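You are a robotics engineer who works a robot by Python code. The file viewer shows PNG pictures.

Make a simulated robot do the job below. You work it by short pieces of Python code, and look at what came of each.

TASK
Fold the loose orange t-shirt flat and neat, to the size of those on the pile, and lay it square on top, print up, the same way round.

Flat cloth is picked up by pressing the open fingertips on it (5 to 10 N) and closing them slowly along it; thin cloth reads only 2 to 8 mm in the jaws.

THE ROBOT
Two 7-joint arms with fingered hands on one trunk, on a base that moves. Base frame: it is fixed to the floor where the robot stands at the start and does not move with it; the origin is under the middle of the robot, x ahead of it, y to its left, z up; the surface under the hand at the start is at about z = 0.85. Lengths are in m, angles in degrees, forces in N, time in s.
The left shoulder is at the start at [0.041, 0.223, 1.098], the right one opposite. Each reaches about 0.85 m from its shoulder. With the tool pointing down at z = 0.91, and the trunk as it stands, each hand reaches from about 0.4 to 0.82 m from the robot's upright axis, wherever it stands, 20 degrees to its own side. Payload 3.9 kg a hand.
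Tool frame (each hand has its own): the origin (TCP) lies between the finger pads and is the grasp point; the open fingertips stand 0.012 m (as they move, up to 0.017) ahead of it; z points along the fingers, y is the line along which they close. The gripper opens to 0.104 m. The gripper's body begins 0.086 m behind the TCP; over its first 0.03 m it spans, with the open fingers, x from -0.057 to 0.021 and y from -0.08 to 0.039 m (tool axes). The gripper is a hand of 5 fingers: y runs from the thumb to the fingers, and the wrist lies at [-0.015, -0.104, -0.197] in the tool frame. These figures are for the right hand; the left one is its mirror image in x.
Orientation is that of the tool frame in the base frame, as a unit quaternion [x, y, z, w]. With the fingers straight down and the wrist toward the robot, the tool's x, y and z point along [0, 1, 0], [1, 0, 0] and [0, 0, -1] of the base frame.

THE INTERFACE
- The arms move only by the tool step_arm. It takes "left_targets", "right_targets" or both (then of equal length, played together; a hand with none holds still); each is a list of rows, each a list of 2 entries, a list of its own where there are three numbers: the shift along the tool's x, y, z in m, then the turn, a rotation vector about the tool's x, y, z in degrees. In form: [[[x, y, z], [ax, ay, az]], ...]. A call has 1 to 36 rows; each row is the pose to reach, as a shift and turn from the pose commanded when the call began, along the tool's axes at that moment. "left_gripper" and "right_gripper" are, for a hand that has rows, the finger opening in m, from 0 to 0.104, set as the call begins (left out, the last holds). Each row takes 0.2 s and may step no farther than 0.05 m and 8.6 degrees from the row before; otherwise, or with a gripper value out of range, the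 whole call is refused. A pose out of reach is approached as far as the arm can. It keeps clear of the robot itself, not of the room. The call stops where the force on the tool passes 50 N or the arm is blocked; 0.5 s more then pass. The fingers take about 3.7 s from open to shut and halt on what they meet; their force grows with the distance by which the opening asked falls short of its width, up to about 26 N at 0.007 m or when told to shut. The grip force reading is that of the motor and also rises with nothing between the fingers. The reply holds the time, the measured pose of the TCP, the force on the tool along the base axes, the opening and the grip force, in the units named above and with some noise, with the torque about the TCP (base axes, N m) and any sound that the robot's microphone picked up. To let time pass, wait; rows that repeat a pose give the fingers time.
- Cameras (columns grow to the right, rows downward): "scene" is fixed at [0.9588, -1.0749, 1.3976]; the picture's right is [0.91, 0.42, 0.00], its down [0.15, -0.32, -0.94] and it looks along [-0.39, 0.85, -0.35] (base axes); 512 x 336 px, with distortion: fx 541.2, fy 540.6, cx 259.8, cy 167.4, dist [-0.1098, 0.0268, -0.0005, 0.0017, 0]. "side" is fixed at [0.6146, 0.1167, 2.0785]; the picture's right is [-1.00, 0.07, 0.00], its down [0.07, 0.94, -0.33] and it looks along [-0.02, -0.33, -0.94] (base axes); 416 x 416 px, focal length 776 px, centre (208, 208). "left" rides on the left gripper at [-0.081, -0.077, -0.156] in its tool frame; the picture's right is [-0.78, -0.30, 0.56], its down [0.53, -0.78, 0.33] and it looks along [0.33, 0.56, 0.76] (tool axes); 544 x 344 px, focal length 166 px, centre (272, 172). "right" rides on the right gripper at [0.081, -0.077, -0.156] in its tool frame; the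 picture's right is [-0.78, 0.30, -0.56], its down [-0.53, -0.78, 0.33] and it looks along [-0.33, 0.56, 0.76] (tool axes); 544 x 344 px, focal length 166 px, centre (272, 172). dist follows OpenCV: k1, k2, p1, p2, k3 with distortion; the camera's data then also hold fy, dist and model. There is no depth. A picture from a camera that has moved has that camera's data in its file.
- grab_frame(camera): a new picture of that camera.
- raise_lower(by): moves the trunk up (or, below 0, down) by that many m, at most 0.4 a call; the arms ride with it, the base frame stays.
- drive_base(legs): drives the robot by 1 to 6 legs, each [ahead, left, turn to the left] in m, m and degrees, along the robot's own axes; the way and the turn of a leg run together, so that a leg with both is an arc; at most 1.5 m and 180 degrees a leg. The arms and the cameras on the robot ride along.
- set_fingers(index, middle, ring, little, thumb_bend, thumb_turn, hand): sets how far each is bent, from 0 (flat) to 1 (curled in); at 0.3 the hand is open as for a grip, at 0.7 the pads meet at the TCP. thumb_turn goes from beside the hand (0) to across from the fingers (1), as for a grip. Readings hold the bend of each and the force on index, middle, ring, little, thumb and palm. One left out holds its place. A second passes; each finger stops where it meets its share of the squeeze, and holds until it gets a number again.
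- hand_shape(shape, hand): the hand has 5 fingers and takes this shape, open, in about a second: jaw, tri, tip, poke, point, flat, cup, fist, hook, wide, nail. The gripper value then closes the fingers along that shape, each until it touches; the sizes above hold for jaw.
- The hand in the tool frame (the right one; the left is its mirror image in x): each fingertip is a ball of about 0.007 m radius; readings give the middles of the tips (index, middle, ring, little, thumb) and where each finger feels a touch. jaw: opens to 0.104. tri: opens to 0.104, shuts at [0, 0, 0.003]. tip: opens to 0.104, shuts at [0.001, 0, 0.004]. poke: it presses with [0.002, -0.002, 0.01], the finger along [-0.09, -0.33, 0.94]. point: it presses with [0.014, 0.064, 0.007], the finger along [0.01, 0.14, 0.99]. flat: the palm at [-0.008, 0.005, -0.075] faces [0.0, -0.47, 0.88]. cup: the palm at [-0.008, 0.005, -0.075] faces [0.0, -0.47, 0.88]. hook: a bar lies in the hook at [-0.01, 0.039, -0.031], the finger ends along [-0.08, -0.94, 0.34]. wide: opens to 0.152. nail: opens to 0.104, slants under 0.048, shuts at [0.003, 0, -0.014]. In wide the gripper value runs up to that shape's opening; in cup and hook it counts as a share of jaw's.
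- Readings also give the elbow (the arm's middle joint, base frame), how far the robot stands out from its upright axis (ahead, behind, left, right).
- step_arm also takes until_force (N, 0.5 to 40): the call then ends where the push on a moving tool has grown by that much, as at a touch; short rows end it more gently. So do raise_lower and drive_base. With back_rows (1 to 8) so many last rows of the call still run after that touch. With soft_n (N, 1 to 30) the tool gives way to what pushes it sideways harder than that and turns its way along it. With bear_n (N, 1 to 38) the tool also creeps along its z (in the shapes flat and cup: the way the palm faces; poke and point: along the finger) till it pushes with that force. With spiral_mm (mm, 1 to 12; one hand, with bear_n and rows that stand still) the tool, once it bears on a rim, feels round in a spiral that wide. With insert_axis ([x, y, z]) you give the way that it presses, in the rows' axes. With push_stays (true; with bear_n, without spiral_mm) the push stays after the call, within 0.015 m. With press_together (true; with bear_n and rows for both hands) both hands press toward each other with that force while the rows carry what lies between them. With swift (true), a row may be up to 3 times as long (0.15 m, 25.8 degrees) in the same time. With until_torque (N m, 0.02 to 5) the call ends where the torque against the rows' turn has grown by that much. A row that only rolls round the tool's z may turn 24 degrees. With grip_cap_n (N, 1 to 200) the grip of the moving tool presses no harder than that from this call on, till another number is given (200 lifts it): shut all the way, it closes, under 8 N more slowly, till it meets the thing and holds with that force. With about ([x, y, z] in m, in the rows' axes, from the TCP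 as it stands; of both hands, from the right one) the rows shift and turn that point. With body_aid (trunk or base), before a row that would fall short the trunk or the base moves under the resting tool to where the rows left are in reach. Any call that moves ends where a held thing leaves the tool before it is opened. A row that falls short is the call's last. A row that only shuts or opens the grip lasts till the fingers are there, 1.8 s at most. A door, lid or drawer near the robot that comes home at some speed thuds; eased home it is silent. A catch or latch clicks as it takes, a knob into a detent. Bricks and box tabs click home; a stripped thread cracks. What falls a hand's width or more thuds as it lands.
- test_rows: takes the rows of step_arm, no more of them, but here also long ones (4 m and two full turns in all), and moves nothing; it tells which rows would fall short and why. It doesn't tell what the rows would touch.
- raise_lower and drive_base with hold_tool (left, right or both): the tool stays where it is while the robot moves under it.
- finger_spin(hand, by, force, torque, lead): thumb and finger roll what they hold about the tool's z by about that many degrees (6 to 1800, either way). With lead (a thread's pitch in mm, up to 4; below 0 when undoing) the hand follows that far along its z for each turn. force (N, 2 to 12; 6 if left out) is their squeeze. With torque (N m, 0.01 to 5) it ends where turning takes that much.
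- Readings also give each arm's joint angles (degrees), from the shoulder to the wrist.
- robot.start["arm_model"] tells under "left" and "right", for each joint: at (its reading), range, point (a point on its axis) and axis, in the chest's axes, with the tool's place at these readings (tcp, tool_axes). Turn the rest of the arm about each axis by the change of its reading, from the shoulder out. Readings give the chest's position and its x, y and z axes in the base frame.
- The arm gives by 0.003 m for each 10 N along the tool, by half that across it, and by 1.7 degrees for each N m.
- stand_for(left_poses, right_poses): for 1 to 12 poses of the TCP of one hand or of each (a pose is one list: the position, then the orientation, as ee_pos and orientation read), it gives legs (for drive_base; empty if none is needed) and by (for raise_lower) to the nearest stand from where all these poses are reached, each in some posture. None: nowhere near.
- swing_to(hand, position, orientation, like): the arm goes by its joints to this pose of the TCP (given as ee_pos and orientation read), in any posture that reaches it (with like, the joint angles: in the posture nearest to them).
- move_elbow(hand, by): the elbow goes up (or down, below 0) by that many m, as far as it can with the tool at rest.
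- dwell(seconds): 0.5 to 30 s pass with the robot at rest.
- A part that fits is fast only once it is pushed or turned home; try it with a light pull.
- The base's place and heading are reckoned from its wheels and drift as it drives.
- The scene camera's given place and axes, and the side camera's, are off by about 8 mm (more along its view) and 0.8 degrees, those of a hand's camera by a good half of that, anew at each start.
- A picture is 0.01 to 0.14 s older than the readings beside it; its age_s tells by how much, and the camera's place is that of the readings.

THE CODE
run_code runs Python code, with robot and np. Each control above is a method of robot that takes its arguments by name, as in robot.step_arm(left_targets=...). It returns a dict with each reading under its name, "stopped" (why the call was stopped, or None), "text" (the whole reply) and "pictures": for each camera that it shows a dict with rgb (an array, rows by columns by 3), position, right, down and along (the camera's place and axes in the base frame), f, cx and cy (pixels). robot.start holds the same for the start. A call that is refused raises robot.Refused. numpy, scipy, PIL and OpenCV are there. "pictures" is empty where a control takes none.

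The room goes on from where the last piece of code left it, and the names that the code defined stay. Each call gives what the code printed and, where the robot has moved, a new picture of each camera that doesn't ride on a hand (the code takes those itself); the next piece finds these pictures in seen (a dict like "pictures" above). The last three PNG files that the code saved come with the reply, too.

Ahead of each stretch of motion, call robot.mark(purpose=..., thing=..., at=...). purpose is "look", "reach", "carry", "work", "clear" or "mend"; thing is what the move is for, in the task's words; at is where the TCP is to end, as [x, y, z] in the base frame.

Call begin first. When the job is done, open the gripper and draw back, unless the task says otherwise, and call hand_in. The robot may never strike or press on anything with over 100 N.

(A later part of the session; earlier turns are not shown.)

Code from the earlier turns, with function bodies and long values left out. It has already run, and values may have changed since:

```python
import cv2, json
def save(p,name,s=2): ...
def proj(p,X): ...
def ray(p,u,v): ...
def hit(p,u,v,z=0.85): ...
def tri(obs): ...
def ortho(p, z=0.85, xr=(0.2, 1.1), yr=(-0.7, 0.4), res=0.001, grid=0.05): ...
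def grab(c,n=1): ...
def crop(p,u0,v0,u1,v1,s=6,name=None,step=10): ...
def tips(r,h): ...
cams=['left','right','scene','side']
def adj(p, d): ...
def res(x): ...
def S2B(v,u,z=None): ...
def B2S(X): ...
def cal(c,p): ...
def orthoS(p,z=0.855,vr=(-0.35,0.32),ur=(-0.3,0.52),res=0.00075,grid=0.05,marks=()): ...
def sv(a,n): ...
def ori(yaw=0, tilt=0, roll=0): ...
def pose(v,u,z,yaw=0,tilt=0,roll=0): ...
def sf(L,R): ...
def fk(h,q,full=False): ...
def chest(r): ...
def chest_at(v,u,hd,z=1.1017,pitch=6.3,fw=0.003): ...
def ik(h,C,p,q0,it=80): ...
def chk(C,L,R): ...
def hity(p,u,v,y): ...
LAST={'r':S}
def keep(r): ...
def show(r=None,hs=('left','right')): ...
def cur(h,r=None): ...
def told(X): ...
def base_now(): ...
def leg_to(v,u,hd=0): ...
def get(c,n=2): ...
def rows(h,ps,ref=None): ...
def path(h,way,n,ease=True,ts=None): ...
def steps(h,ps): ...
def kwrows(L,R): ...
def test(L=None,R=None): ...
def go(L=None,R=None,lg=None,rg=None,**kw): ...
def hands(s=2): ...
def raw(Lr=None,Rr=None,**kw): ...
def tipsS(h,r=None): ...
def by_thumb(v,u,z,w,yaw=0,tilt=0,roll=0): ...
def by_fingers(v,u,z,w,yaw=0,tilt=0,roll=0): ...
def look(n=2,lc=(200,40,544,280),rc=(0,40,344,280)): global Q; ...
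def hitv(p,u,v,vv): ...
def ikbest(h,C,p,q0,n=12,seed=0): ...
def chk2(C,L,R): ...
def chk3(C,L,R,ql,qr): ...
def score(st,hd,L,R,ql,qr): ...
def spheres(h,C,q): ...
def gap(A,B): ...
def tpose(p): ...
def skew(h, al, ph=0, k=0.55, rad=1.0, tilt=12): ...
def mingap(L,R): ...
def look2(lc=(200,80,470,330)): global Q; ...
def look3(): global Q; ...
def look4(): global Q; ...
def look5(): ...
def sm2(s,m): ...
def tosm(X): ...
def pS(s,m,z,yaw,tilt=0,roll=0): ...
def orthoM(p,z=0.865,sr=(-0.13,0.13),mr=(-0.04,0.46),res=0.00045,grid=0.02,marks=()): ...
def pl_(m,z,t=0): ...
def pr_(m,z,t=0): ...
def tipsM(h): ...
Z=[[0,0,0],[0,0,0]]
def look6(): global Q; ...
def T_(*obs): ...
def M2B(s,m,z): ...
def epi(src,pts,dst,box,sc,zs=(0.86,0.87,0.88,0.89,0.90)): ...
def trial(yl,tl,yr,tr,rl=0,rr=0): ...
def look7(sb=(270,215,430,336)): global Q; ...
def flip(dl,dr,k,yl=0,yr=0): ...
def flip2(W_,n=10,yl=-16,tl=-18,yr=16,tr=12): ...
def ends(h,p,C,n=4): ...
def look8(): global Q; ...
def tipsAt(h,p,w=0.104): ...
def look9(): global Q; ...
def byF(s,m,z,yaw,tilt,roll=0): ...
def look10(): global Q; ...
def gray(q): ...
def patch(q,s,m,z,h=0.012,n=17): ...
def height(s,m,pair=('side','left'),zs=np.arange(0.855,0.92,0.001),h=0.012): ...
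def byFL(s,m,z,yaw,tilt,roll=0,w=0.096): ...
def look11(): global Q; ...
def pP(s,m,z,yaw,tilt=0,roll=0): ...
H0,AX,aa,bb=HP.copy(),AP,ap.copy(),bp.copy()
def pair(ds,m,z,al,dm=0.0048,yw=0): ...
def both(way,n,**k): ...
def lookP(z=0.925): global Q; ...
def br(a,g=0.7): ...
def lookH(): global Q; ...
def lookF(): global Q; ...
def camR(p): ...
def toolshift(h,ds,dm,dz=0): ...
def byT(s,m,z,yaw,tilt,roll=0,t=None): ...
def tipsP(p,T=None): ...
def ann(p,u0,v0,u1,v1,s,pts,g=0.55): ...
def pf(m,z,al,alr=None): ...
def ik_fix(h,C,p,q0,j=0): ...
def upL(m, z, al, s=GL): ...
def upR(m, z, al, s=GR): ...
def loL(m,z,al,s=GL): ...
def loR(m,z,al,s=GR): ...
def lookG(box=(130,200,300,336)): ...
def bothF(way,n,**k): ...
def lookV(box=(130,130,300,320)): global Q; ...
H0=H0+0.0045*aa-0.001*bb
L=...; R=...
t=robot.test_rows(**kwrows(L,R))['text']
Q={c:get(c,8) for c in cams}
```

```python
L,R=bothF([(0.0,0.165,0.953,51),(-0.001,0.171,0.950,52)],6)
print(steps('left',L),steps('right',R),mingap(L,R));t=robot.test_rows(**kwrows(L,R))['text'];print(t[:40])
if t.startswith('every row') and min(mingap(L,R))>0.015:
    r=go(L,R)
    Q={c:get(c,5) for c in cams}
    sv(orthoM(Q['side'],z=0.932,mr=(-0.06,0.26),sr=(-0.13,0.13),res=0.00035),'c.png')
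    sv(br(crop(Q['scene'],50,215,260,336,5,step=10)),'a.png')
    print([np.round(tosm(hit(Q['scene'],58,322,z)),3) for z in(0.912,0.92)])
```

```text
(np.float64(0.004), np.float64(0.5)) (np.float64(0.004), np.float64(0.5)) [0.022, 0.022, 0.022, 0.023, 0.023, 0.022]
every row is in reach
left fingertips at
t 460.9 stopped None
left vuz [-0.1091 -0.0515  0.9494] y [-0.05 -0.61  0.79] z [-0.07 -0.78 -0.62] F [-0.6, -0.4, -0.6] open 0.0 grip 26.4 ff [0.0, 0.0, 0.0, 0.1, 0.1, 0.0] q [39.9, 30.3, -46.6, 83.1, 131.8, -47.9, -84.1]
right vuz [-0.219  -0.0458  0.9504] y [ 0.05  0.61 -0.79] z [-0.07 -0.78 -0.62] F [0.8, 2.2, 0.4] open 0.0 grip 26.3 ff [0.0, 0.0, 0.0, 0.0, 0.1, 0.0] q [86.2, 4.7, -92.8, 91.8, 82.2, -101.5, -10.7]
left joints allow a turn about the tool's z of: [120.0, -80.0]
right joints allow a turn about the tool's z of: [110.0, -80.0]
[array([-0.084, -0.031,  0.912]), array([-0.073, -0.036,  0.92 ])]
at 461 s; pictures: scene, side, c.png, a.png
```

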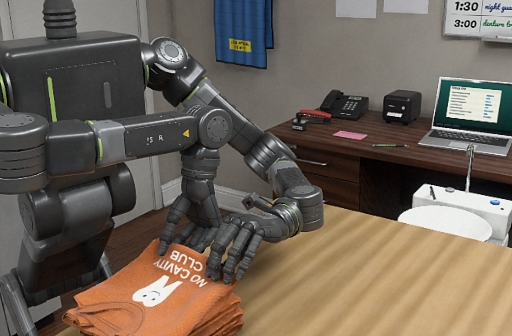

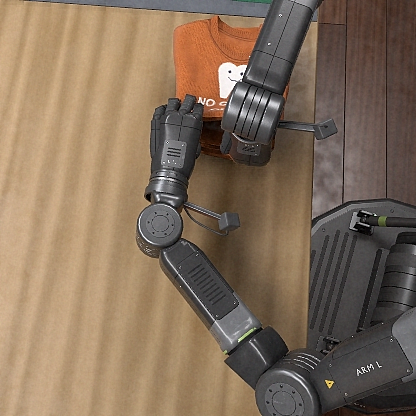

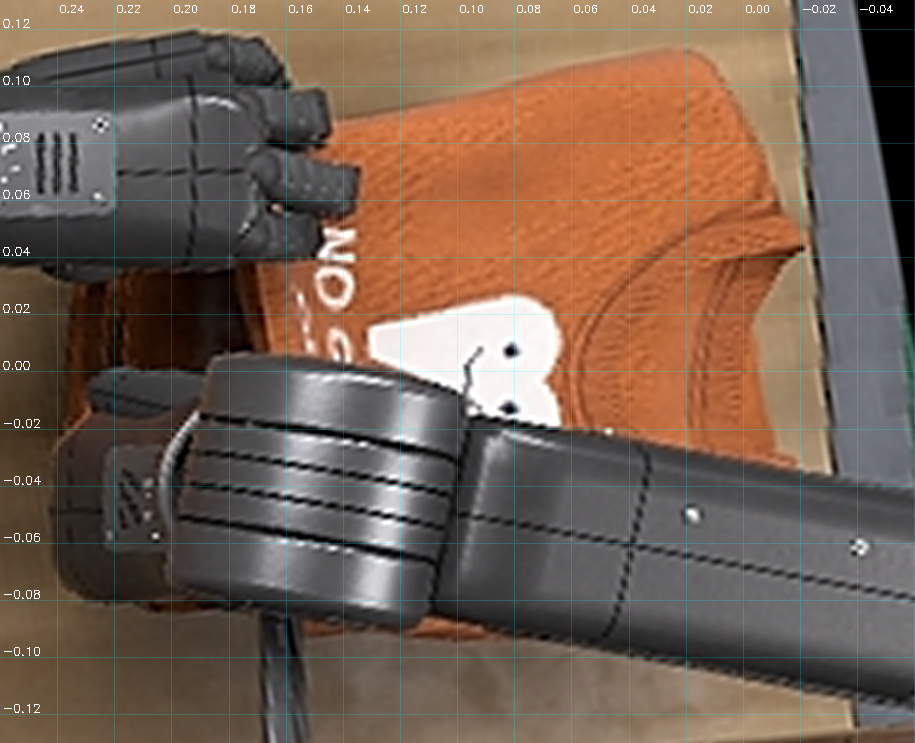

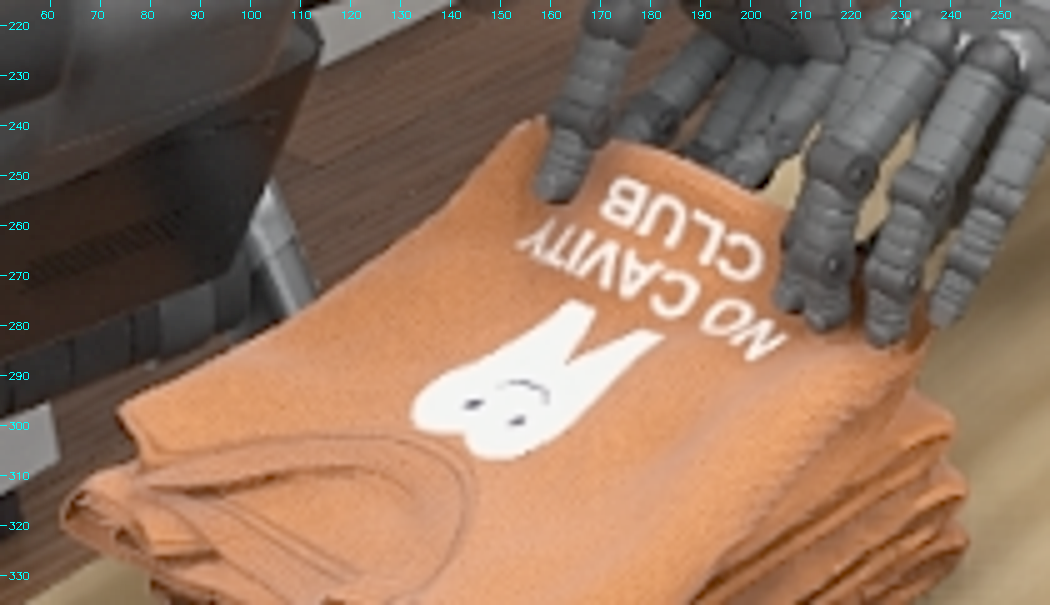

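```python
robot.mark(purpose='clear',thing='folded orange t-shirt',at=list(map(float,pS(0,0.27,0.97,0)[0])))
r=raw([Z]*9,[Z]*9,left_gripper=0.046,right_gripper=0.046)
for h in('left','right'): print(h,np.round(tipsM(h),3).tolist())
if min(r['left_opening'],r['right_opening'])>0.038:
    L,R=bothF([(-0.001,0.20,0.949,52),(-0.001,0.235,0.951,51),(-0.001,0.265,0.975,45)],12)
    print(steps('left',L),steps('right',R),mingap(L,R));t=robot.test_rows(**kwrows(L,R))['text'];print(t[:40])
    if t.startswith('every row'): r=go(L,R)
lookF()
sv(br(crop(Q['scene'],50,215,270,336,5,step=10)),'a.png')
sv(np.hstack([br(crop(Q['left'],215,110,445,344,3,step=0)),br(crop(Q['right'],120,110,350,344,3,step=0))]),'b.png')
```

```text
t 463.8 stopped None
left vuz [-0.1091 -0.0515  0.9494] y [-0.05 -0.61  0.79] z [-0.07 -0.79 -0.62] F [0.1, -0.2, -0.6] open 0.0464 grip 0.1 ff [0.1, 0.0, 0.1, 0.0, 0.0, 0.0] q [39.9, 30.2, -46.5, 83.1, 131.8, -47.9, -84.1]
right vuz [-0.2191 -0.0459  0.9507] y [ 0.05  0.61 -0.79] z [-0.07 -0.78 -0.62] F [0.1, 2.3, 0.6] open 0.0464 grip 0.1 ff [0.1, 0.1, 0.0, 0.1, 0.0, 0.0] q [86.2, 4.7, -92.8, 91.9, 82.2, -101.6, -10.7]
left [[0.046, 0.152, 0.971], [0.064, 0.152, 0.971], [0.08, 0.155, 0.974], [0.095, 0.164, 0.981], [0.052, 0.19, 0.923]]
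right [[-0.065, 0.185, 0.925], [-0.047, 0.184, 0.924], [-0.03, 0.188, 0.927], [-0.015, 0.199, 0.932], [-0.058, 0.148, 0.973]]
(np.float64(0.011), np.float64(1.5)) (np.float64(0.011), np.float64(1.5)) [0.022, 0.022, 0.022, 0.022, 0.022, 0.022, 0.022, 0.022, 0.022, 0.022, 0.023, 0.023]
every row is in reach
left fingertips at
t 466.8 stopped None
left vuz [-0.1009  0.0418  0.9748] y [-0.07 -0.7   0.71] z [-0.06 -0.7  -0.71] F [0.0, -0.1, -0.8] open 0.0464 grip 0.1 ff [0.1, 0.0, 0.0, 0.1, 0.0, 0.1] q [41.6, 43.9, -44.2, 89.8, 132.4, -53.7, -77.4]
right vuz [-0.2108  0.048   0.9755] y [ 0.06  0.7  -0.71] z [-0.06 -0.71 -0.71] F [-0.2, 2.3, 0.3] open 0.0464 grip 0.0 ff [0.0, 0.1, 0.1, 0.1, 0.0, 0.0] q [88.8, -7.0, -89.6, 81.5, 86.0, -98.3, -9.4]
left joints allow a turn about the tool's z of: [130.0, -40.0]
right joints allow a turn about the tool's z of: [90.0, -50.0]
left [0.0521 0.267  0.9748] [[0.046, 0.243, 0.994], [0.063, 0.243, 0.994], [0.08, 0.246, 0.997], [0.094, 0.253, 1.006], [0.052, 0.287, 0.951]] [0.466, 0.087, 1.025]
right [-0.0579  0.2636  0.9755] [[-0.064, 0.282, 0.952], [-0.047, 0.282, 0.951], [-0.03, 0.284, 0.954], [-0.015, 0.296, 0.96], [-0.058, 0.24, 0.996]] [0.379, -0.529, 1.189]
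at 467 s; pictures: scene, side, c.png, a.png, b.png
```

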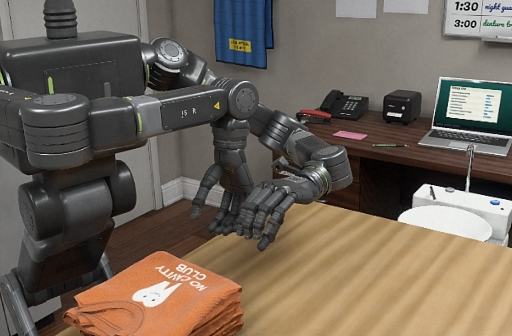

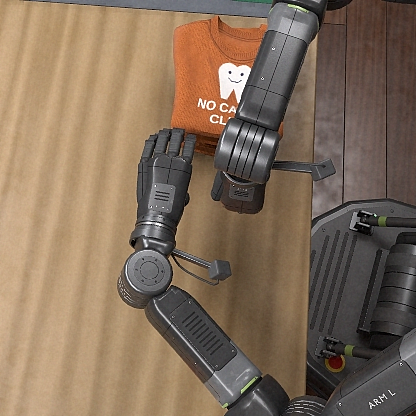

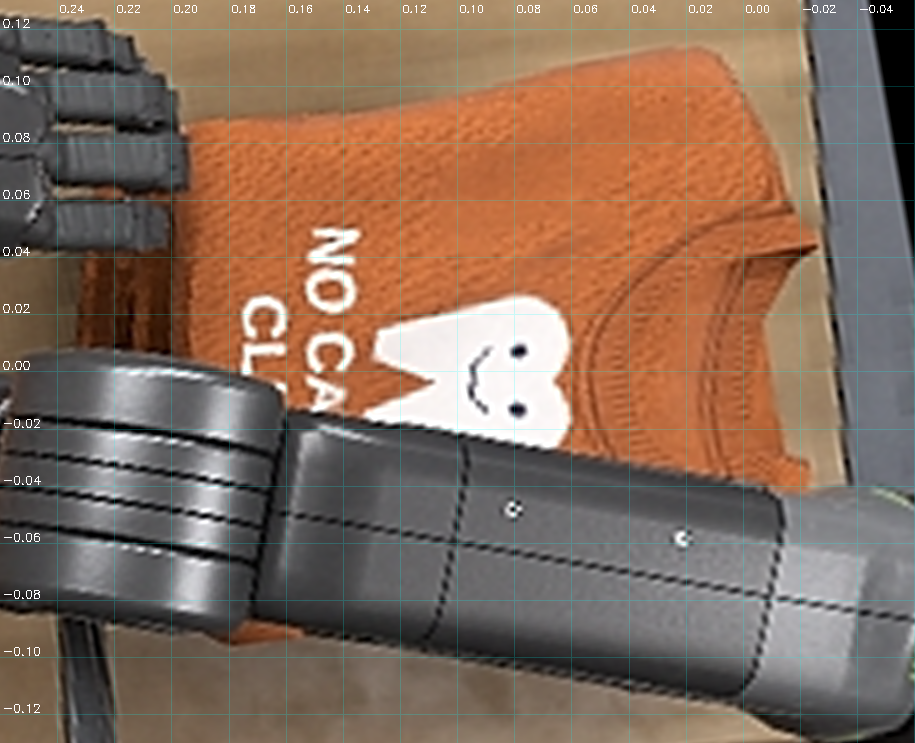

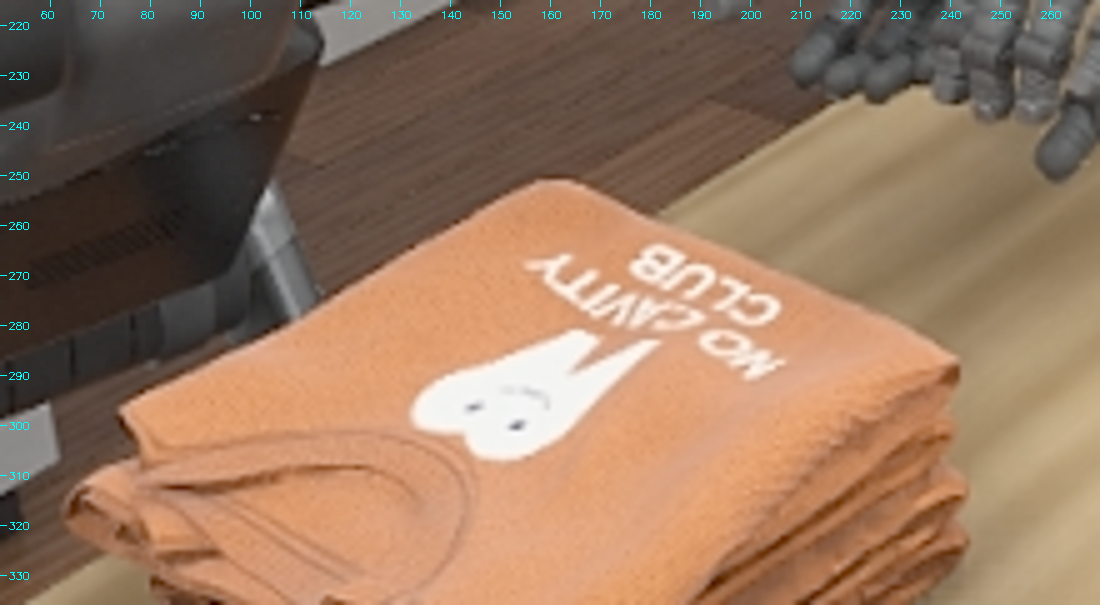

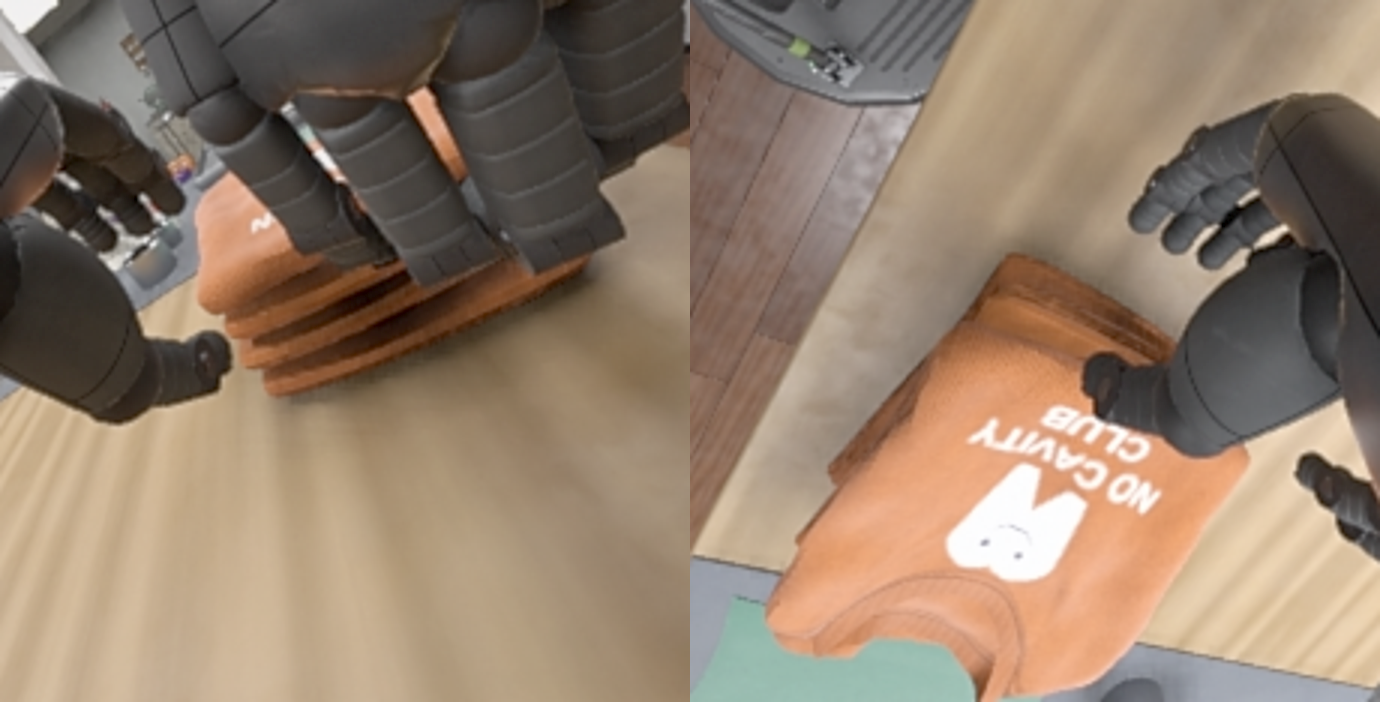

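```python
Lp=pS(0.235,0.11,0.945,-90,48,0);Rp=pS(0.10,0.05,1.02,0,-20,0)
L=path('left',[pS(0.13,0.23,0.985,-90,45,0),Lp],22);R=path('right',[pS(-0.05,0.22,1.03,75,-38,0),pS(0.02,0.11,1.05,35,-26,0),Rp],22)
print(steps('left',L),steps('right',R),mingap(L,R));print(robot.test_rows(**kwrows(L,R))['text'][:500])
C=chest(LAST['r']);ql=LAST['r']['left_joint angles'];qr=LAST['r']['right_joint angles']
for i in range(0,22,3):
    a=ik('left',C,L[i],ql,20);b=ik('right',C,R[i],qr,20);ql,qr=a[0],b[0];print(np.round(ql),np.round(a[4],2),np.round(qr),np.round(b[4],2))
for s,m in[(0.0,0.165),(0.02,0.14),(-0.04,0.145),(0,0.12),(0,0.08),(0.02,0.04),(-0.02,0.02),(0.04,0.0)]: print(s,m,height(s,m,pair=('scene','right'),zs=np.arange(0.91,0.96,0.001)),height(s,m,pair=('side','right'),zs=np.arange(0.91,0.96,0.001)))
```

```text
(np.float64(0.014), np.float64(0.3)) (np.float64(0.019), np.float64(5.6)) [0.028, 0.036, 0.044, 0.049, 0.055, 0.061, 0.065, 0.068, 0.07, 0.072, 0.074, 0.077, 0.08, 0.083, 0.085, 0.086, 0.078, 0.07, 0.063, 0.057, 0.051, 0.046]
left hand would fall short: row 17, 18, 19, 20, 21, 22 (row 17: joint 4 at its end (1 is at the shoulder); short by 0.011 m and 0.0 degrees; the last pose is in reach with the trunk moved by -0.2 m; with body_aid the robot looks for a place from which the rows are in reach)
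left fingertips at the last pose, as now bent (base frame): [[0.725, -0.562, 0.964], [0.741, -0.566, 0.964], [0.758, -0.568, 0.968], [0.775, -0.564, 0.977], [0.741, -0.523, 0.92]]
right fingertips at the last pose, as now ben
[ 41.  41. -42.  88. 130. -56. -76.] [0.47 0.08 1.02] [ 92.  -6. -91.  82.  90. -96.  -8.] [ 0.38 -0.53  1.21]
[ 44.  37. -40.  81. 127. -59. -75.] [0.48 0.05 1.01] [ 96.   0. -90.  86.  94. -94.  -3.] [ 0.37 -0.57  1.23]
[ 49.  30. -39.  72. 124. -63. -76.] [0.49 0.01 1.02] [ 99.   8. -90.  90.  97. -91.   4.] [ 0.35 -0.61  1.25]
[ 53.  23. -38.  60. 121. -66. -79.] [ 0.5  -0.03  1.03] [100.  17. -90.  92.  97. -88.  12.] [ 0.32 -0.65  1.25]
[ 59.  15. -37.  44. 120. -70. -85.] [ 0.51 -0.08  1.04] [101.  25. -90.  91.  95. -84.  19.] [ 0.29 -0.68  1.25]
[  70.    3.  -34.   13.  119.  -77. -100.] [ 0.52 -0.16  1.1 ] [101.  28. -92.  88.  92. -82.  28.] [ 0.28 -0.7   1.25]
[ 68.   1. -33.  16. 118. -73. -99.] [ 0.51 -0.17  1.09] [100.  29. -94.  83.  88. -79.  37.] [ 0.28 -0.7   1.25]
[  67.   -1.  -33.   16.  118.  -71. -100.] [ 0.5  -0.18  1.08] [ 98.  28. -94.  79.  85. -78.  44.] [ 0.28 -0.7   1.24]
0.0 0.165 (0.947, 0.38) (0.932, 0.42)
0.02 0.14 (0.936, 0.71) (0.934, 0.82)
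-0.04 0.145 (0.932, 0.53) (0.936, 0.05)
0 0.12 (0.914, 0.67) (0.928, 0.93)
0 0.08 (0.93, 0.8) (0.929, 0.89)
0.02 0.04 (0.929, 0.52) (0.929, 0.72)
-0.02 0.02 (0.959, 0.59) (0.923, 0.57)
0.04 0.0 (0.946, 0.5) (0.935, 0.8)
at 467 s; pictures: scene, side
```

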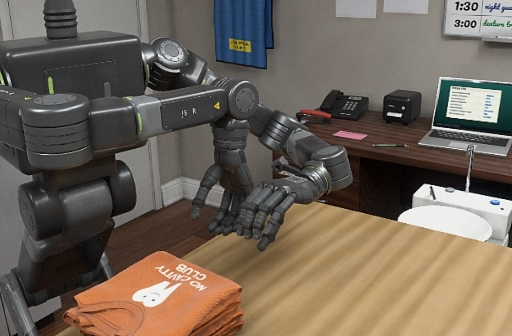

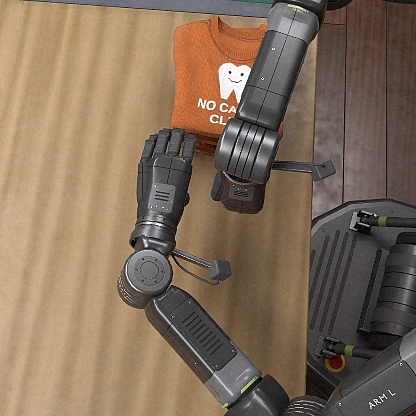

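```python
Lp=pS(0.205,0.17,0.945,-90,48,0);Rp=pS(0.09,0.045,1.0,0,-20,0)
L=path('left',[pS(0.13,0.235,0.975,-90,46,0),Lp],22);R=path('right',[pS(-0.05,0.22,1.03,75,-38,0),pS(0.015,0.10,1.045,35,-26,0),Rp],22)
t=robot.test_rows(**kwrows(L,R))['text'];print(steps('left',L),steps('right',R),mingap(L,R),t[:200])
if t.startswith('every row'):
    robot.mark(purpose='reach',thing='far shoulder of the orange t-shirt',at=list(map(float,pS(0.09,0.045,0.92,0)[0])))
    r=go(L,R)
    r=keep(robot.hand_shape(shape='hook',hand='right'));print(r['right_fingertips'],r['right_bend'],r['right_opening'])
    lookF()
    sv(br(crop(Q['scene'],50,180,300,336,4,step=10)),'a.png')
    sv(np.hstack([br(crop(Q['left'],255,140,375,260,5,step=10)),br(crop(Q['right'],160,100,400,340,3,step=0))[:600]]),'b.png')
```

```text
(np.float64(0.01), np.float64(0.2)) (np.float64(0.019), np.float64(5.7)) [0.028, 0.035, 0.038, 0.041, 0.045, 0.05, 0.054, 0.058, 0.062, 0.067, 0.072, 0.079, 0.087, 0.094, 0.1, 0.104, 0.106, 0.108, 0.108, 0.107, 0.105, 0.099] left hand would fall short: row 22 (row 22: the arm is stretched; short by 0.008 m and 0.0 degrees; the last pose is in reach with the trunk moved by -0.15 m; with body_aid the robot looks for a place
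at 467 s; pictures: scene, side
```

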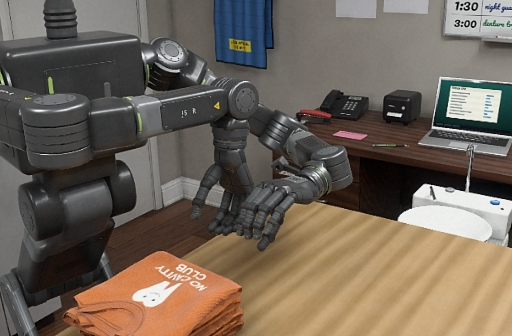

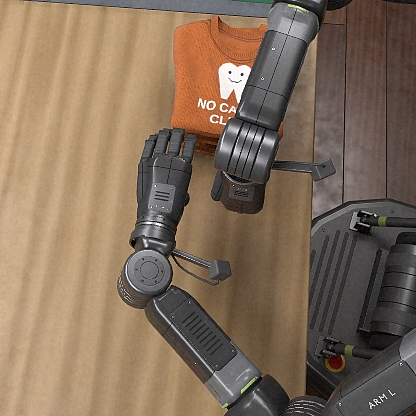

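```python
Lp=pS(0.235,0.175,0.955,-76,45,0)
L=path('left',[pS(0.15,0.235,0.975,-83,45,0),Lp],22)
t=robot.test_rows(**kwrows(L,R))['text'];print(steps('left',L),steps('right',R),mingap(L,R),t[:200])
if t.startswith('every row'):
    robot.mark(purpose='reach',thing='far shoulder of the orange t-shirt',at=list(map(float,pS(0.09,0.045,0.92,0)[0])))
    r=go(L,R)
    r=keep(robot.hand_shape(shape='hook',hand='right'));print(r['right_fingertips'],r['right_bend'],r['right_opening'])
    lookF()
    sv(br(crop(Q['scene'],50,180,300,336,4,step=10)),'a.png')
    sv(np.hstack([br(crop(Q['left'],290,110,410,230,5,step=10)),br(crop(Q['right'],160,100,400,340,3,step=0))[:600]]),'b.png')
```

```text
(np.float64(0.011), np.float64(0.8)) (np.float64(0.019), np.float64(5.7)) [0.028, 0.035, 0.039, 0.043, 0.049, 0.054, 0.06, 0.065, 0.07, 0.077, 0.084, 0.092, 0.1, 0.108, 0.114, 0.118, 0.121, 0.122, 0.123, 0.123, 0.123, 0.123] every row is in reach
left fingertips at the last pose, as now bent (base frame): [[0.746, -0.502, 0.973], [0.763, -0.502, 0.973], [0.78, -0.5, 0.977], [0.795, -0.493, 0.986], [0.752, -0.459, 0.931]]

t 472.4 stopped None
left vuz [ 0.0733 -0.067   0.9548] y [ 0.11 -0.7   0.71] z [ 0.11 -0.7  -0.71] F [0.0, -0.1, -0.6] open 0.0464 grip 0.0 ff [0.0, 0.0, 0.0, 0.0, 0.0, 0.0] q [61.4, 13.6, -45.6, 37.7, 127.3, -54.3, -88.5]
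right vuz [-0.0825 -0.1829  0.9996] y [ 0.94 -0.08 -0.34] z [-0.34  0.04 -0.94] F [-0.1, 0.1, -0.1] open 0.0464 grip 0.1 ff [0.0, 0.0, 0.1, 0.1, 0.1, 0.1] q [88.1, 30.2, -81.9, 83.2, 74.6, -83.6, 44.7]
left joints allow a turn about the tool's z of: [10.0, -30.0]
right joints allow a turn about the tool's z of: [100.0, -90.0]
[[0.008, 0.034, -0.0161], [-0.0097, 0.0388, -0.0096], [-0.0282, 0.0339, -0.0145], [-0.0471, 0.0249, -0.0272], [0.0497, 0.0496, -0.0434]] [0.58, 0.5, 0.54, 0.62, 0.77, 0.17] 0.04
left [0.235  0.1739 0.9548] [[0.235, 0.149, 0.974], [0.252, 0.153, 0.974], [0.267, 0.16, 0.977], [0.28, 0.171, 0.985], [0.23, 0.193, 0.931]] [0.515, -0.099, 1.056]
right [0.0899 0.0448 0.9995] [[0.127, 0.053, 1.003], [0.13, 0.035, 0.995], [0.127, 0.017, 1.001], [0.123, -0.002, 1.016], [0.151, 0.094, 1.024]] [0.273, -0.71, 1.191]
at 474 s; pictures: scene, side, c.png, a.png, b.png
```

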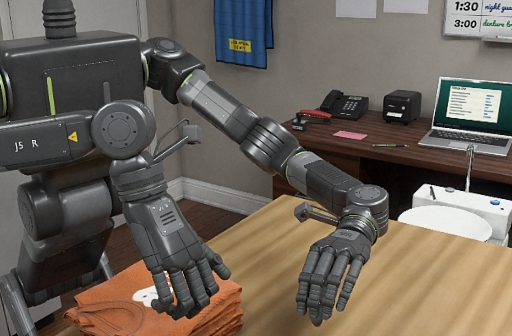

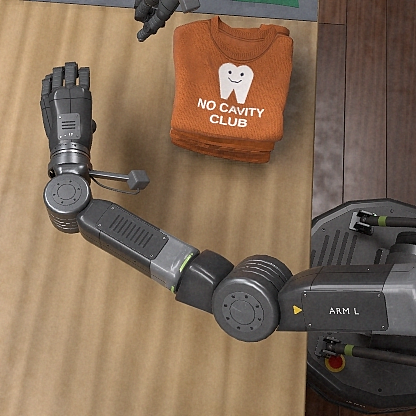

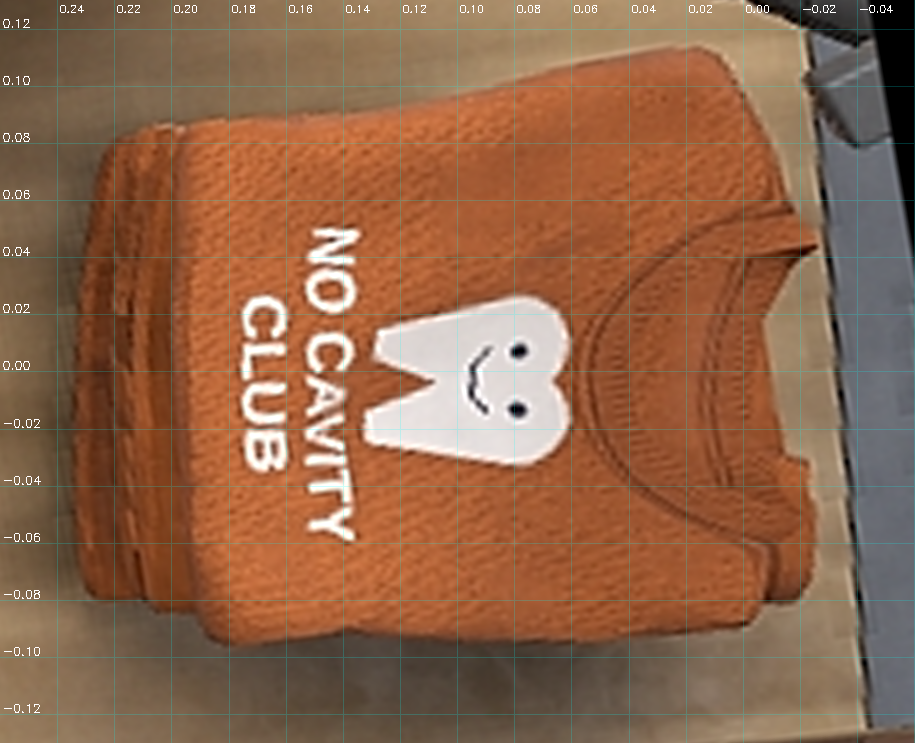

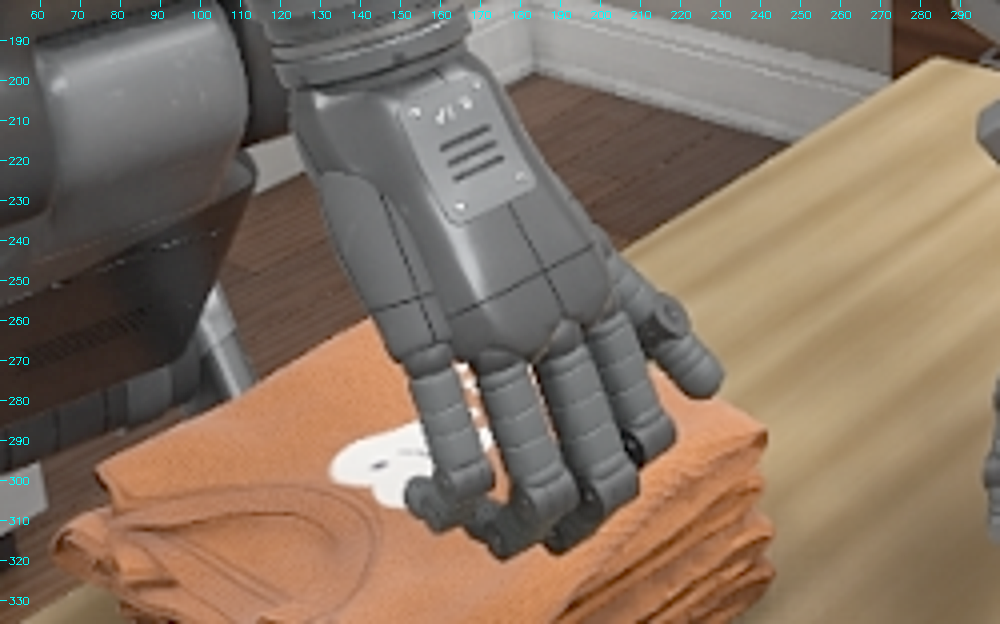

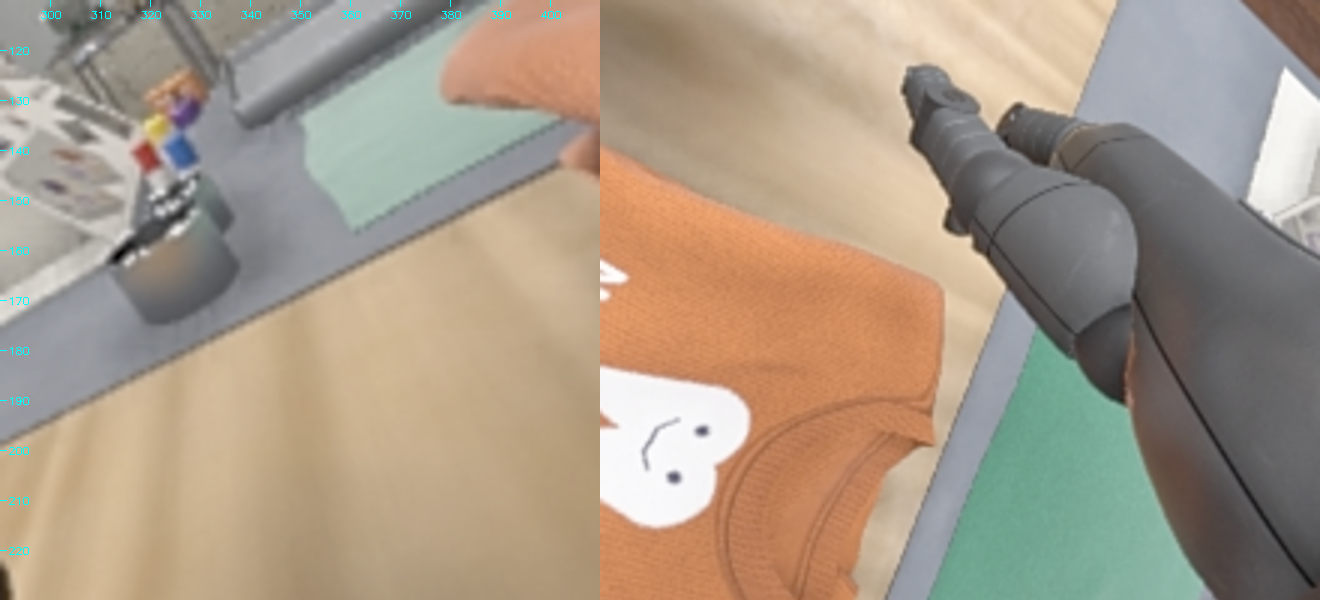

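```python
Q={c:get(c,8) for c in cams}
def annL(p,u0,v0,u1,v1,s,pts,g=0.7):
    a=np.ascontiguousarray(br(crop(p,u0,v0,u1,v1,s,step=10),g))
    for k in pts:
        uv=proj(p,M2B(*k)[None])[0];x,y=int((uv[0]-u0)*s),int((uv[1]-v0)*s)
        cv2.circle(a,(x,y),3,(0,255,255),-1);cv2.putText(a,'%.2f'%k[2],(x-42,y+3),0,0.4,(0,255,255),1)
    return a
sv(annL(Q['left'],340,50,500,210,6,[(0.112,0.025,z) for z in(0.90,0.91,0.92,0.93,0.94,0.95)]+[(0.09,0.025,z) for z in(0.87,0.89,0.91)]),'a.png')
for nm,obs in [('far shoulder',[('left',378,126),('right',273.5,196),('side',177.5,29)]),('far shoulder',[('left',378,126),('right',273.5,196)])]:
    print(nm,end=' ');T_(*obs)
FH=np.array(LAST['r']['right_fingertips'])
```

```text
far shoulder [0.1121 0.0137 0.929 ] [[1.7, -0.7], [-0.3, 1.0], [-2.3, -0.3]]
far shoulder [0.1141 0.0142 0.9294] [[0.3, -0.1], [0.1, -0.2]]
at 474 s; pictures: a.png
```

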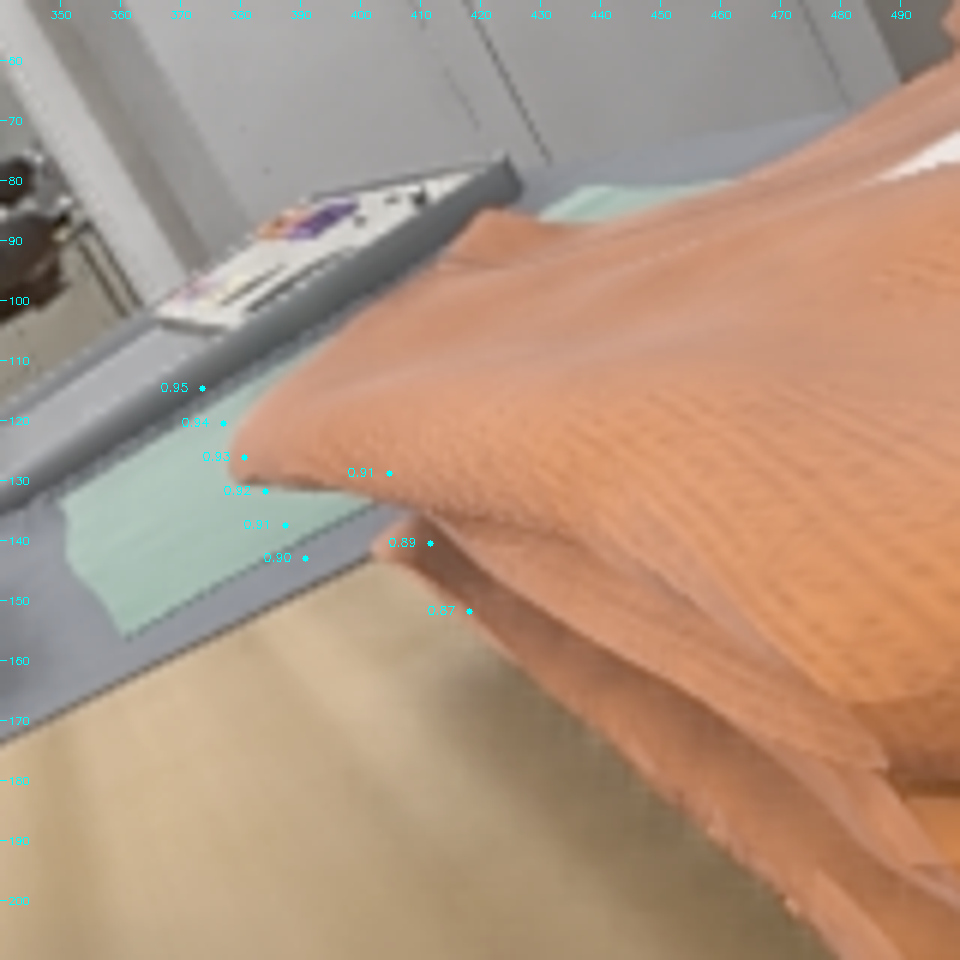

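```python
def hk(s,m,z,tl=-20): return byT(s,m,z,0,tl,0,t=FH[1])
robot.mark(purpose='work',thing='far shoulder of the orange t-shirt',at=list(map(float,hk(0.064,0.042,0.931)[0])))
R=path('right',[hk(0.136,0.04,0.95),hk(0.132,0.042,0.912),hk(0.117,0.042,0.905),hk(0.107,0.042,0.909),hk(0.104,0.042,0.921),hk(0.099,0.042,0.930),hk(0.082,0.042,0.931)],22,ts=[0,0.2,0.4,0.52,0.62,0.74,0.85,1])
t=robot.test_rows(**kwrows(None,R))['text'];print(steps('right',R),min(mingap(None,R)),t[:40])
def lookK():
    global Q
    Q={c:get(c,5) for c in cams}
    sv(br(crop(Q['left'],330,40,510,200,6,step=10)),'a.png')
    sv(np.hstack([br(crop(Q['scene'],50,220,270,336,4,step=10)),br(crop(Q['right'],160,110,315,265,3,step=0))[:464]]),'b.png')
    sv(orthoM(Q['side'],z=0.93,mr=(-0.06,0.26),sr=(-0.13,0.15),res=0.00035),'c.png')
    print(np.round(tipsM('right'),3).tolist())
if t.startswith('every row'):
    r=go(None,R)
    lookK()
```

```text
(np.float64(0.011), np.float64(0.1)) 0.109 every row is in reach
right fingertips a
t 478.8 stopped None
left vuz [ 0.0731 -0.0672  0.9546] y [ 0.11 -0.7   0.71] z [ 0.11 -0.7  -0.71] F [0.0, -0.2, -0.8] open 0.0464 grip 0.0 ff [0.1, 0.1, 0.0, 0.1, 0.0, 0.1] q [61.4, 13.6, -45.6, 37.8, 127.2, -54.2, -88.4]
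right vuz [-0.1291 -0.1722  0.9353] y [ 0.94 -0.08 -0.34] z [-0.34  0.02 -0.94] F [-0.2, -0.2, 0.0] open 0.04 grip 0.1 ff [0.0, 0.1, 0.0, 0.0, 0.0, 0.0] q [82.9, 34.9, -86.5, 95.5, 69.1, -79.3, 53.7]
right joints allow a turn about the tool's z of: [120.0, -120.0]
[[0.08, 0.06, 0.939], [0.081, 0.041, 0.932], [0.077, 0.024, 0.939], [0.074, 0.006, 0.956], [0.102, 0.101, 0.958]]
at 480 s; pictures: scene, side, a.png, b.png, c.png
```

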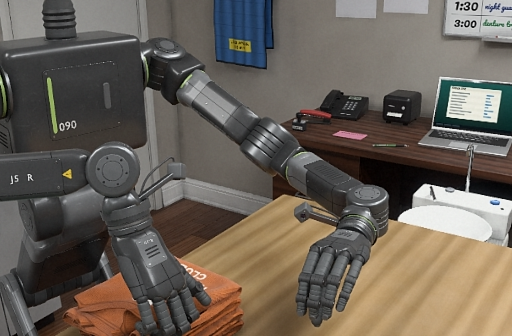

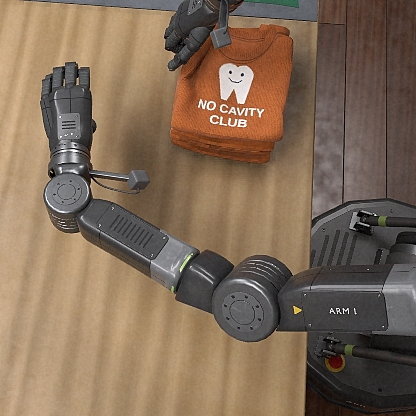

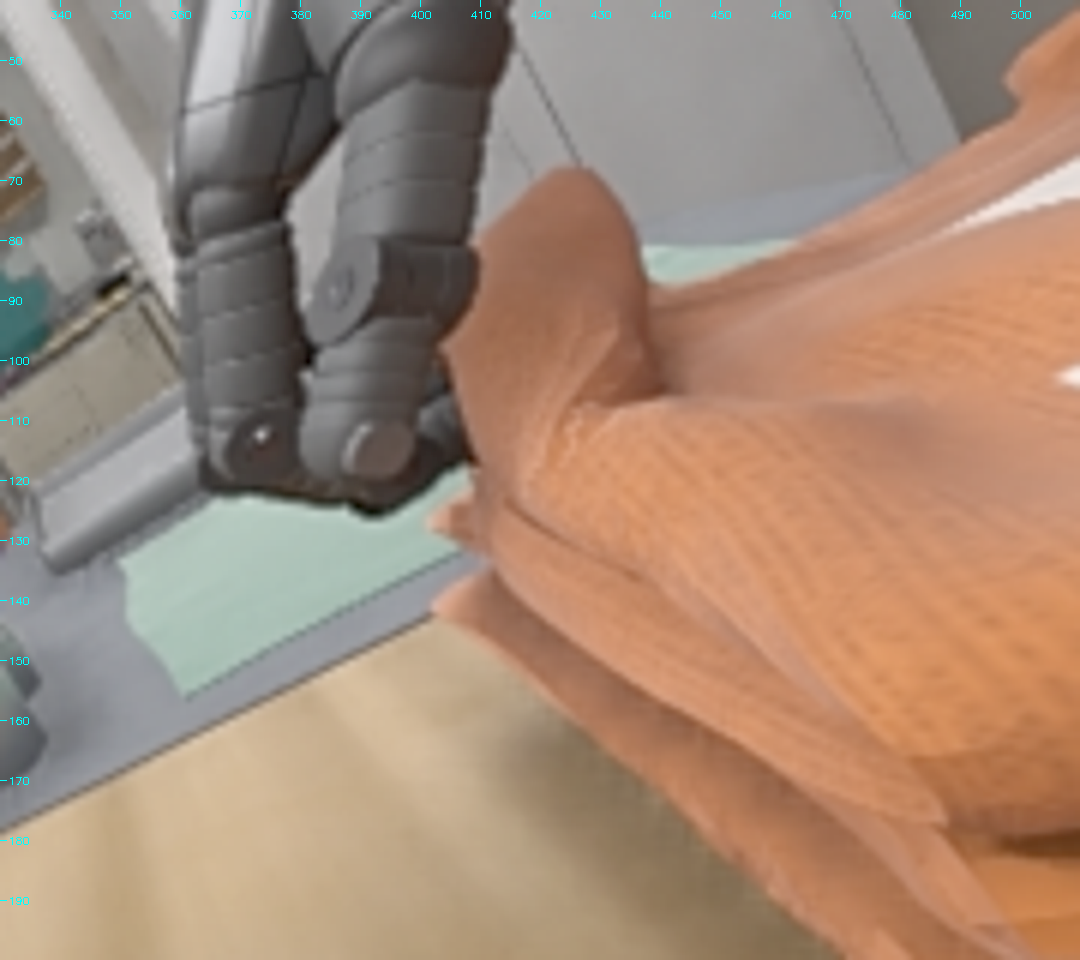

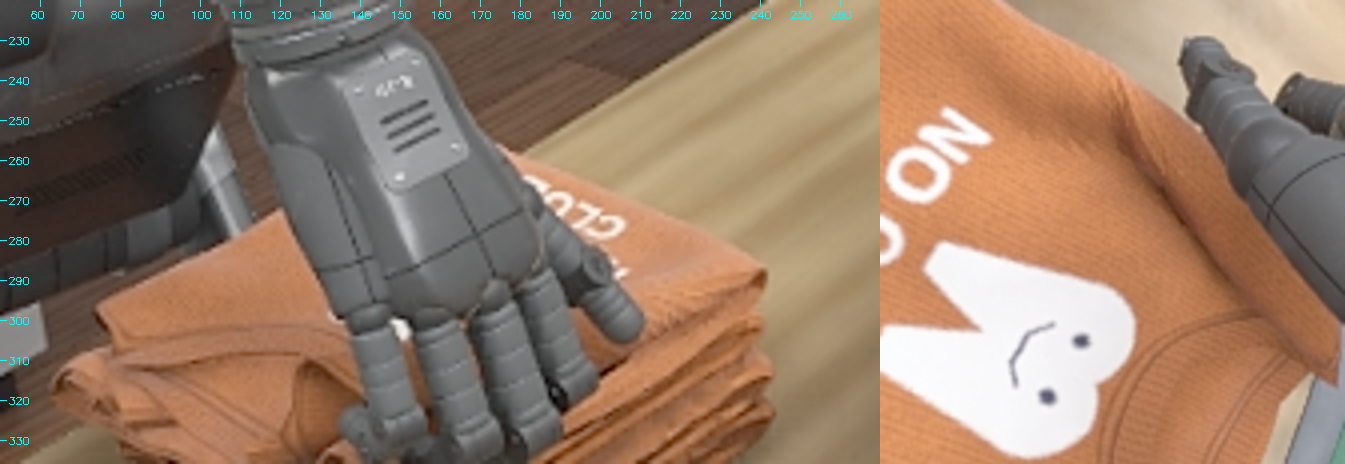

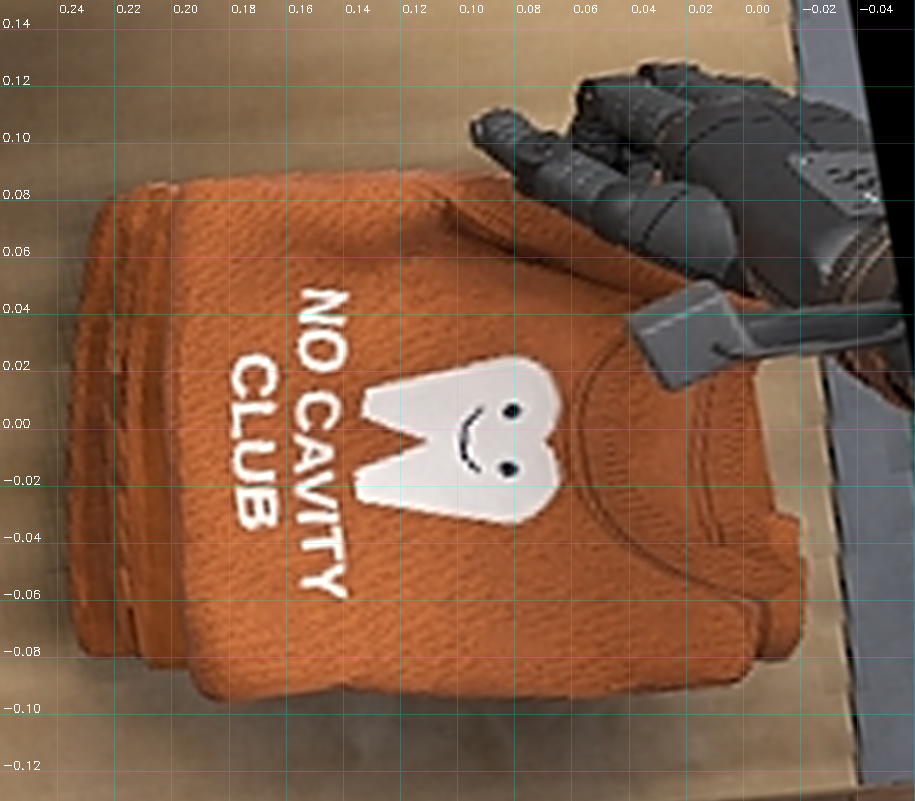

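```python
R=path('right',[hk(0.079,0.042,0.9275,-17),hk(0.068,0.042,0.927,-16),hk(0.053,0.042,0.927,-17)],9)
t=robot.test_rows(**kwrows(None,R))['text'];print(steps('right',R),min(mingap(None,R)),t[:40])
if t.startswith('every row'):
    r=go(None,R)
    lookK()
```

```text
(np.float64(0.005), np.float64(1.5)) 0.147 every row is in reach
right fingertips a
t 481.7 stopped None
left vuz [ 0.0731 -0.0673  0.9546] y [ 0.11 -0.7   0.71] z [ 0.11 -0.7  -0.71] F [-0.1, -0.1, -0.7] open 0.0464 grip 0.0 ff [0.0, 0.1, 0.1, 0.1, 0.0, 0.0] q [61.4, 13.6, -45.6, 37.8, 127.2, -54.2, -88.4]
right vuz [-0.1584 -0.1692  0.9302] y [ 0.95 -0.09 -0.29] z [-0.29  0.03 -0.96] F [0.3, -0.2, 0.2] open 0.04 grip 0.0 ff [0.0, 0.0, 0.0, 0.0, 0.0, 0.0] q [81.2, 39.5, -86.6, 105.5, 64.6, -78.5, 60.1]
right joints allow a turn about the tool's z of: [150.0, -140.0]
[[0.05, 0.06, 0.936], [0.051, 0.041, 0.93], [0.047, 0.024, 0.935], [0.043, 0.006, 0.952], [0.072, 0.101, 0.956]]
at 482 s; pictures: scene, side, a.png, b.png, c.png
```

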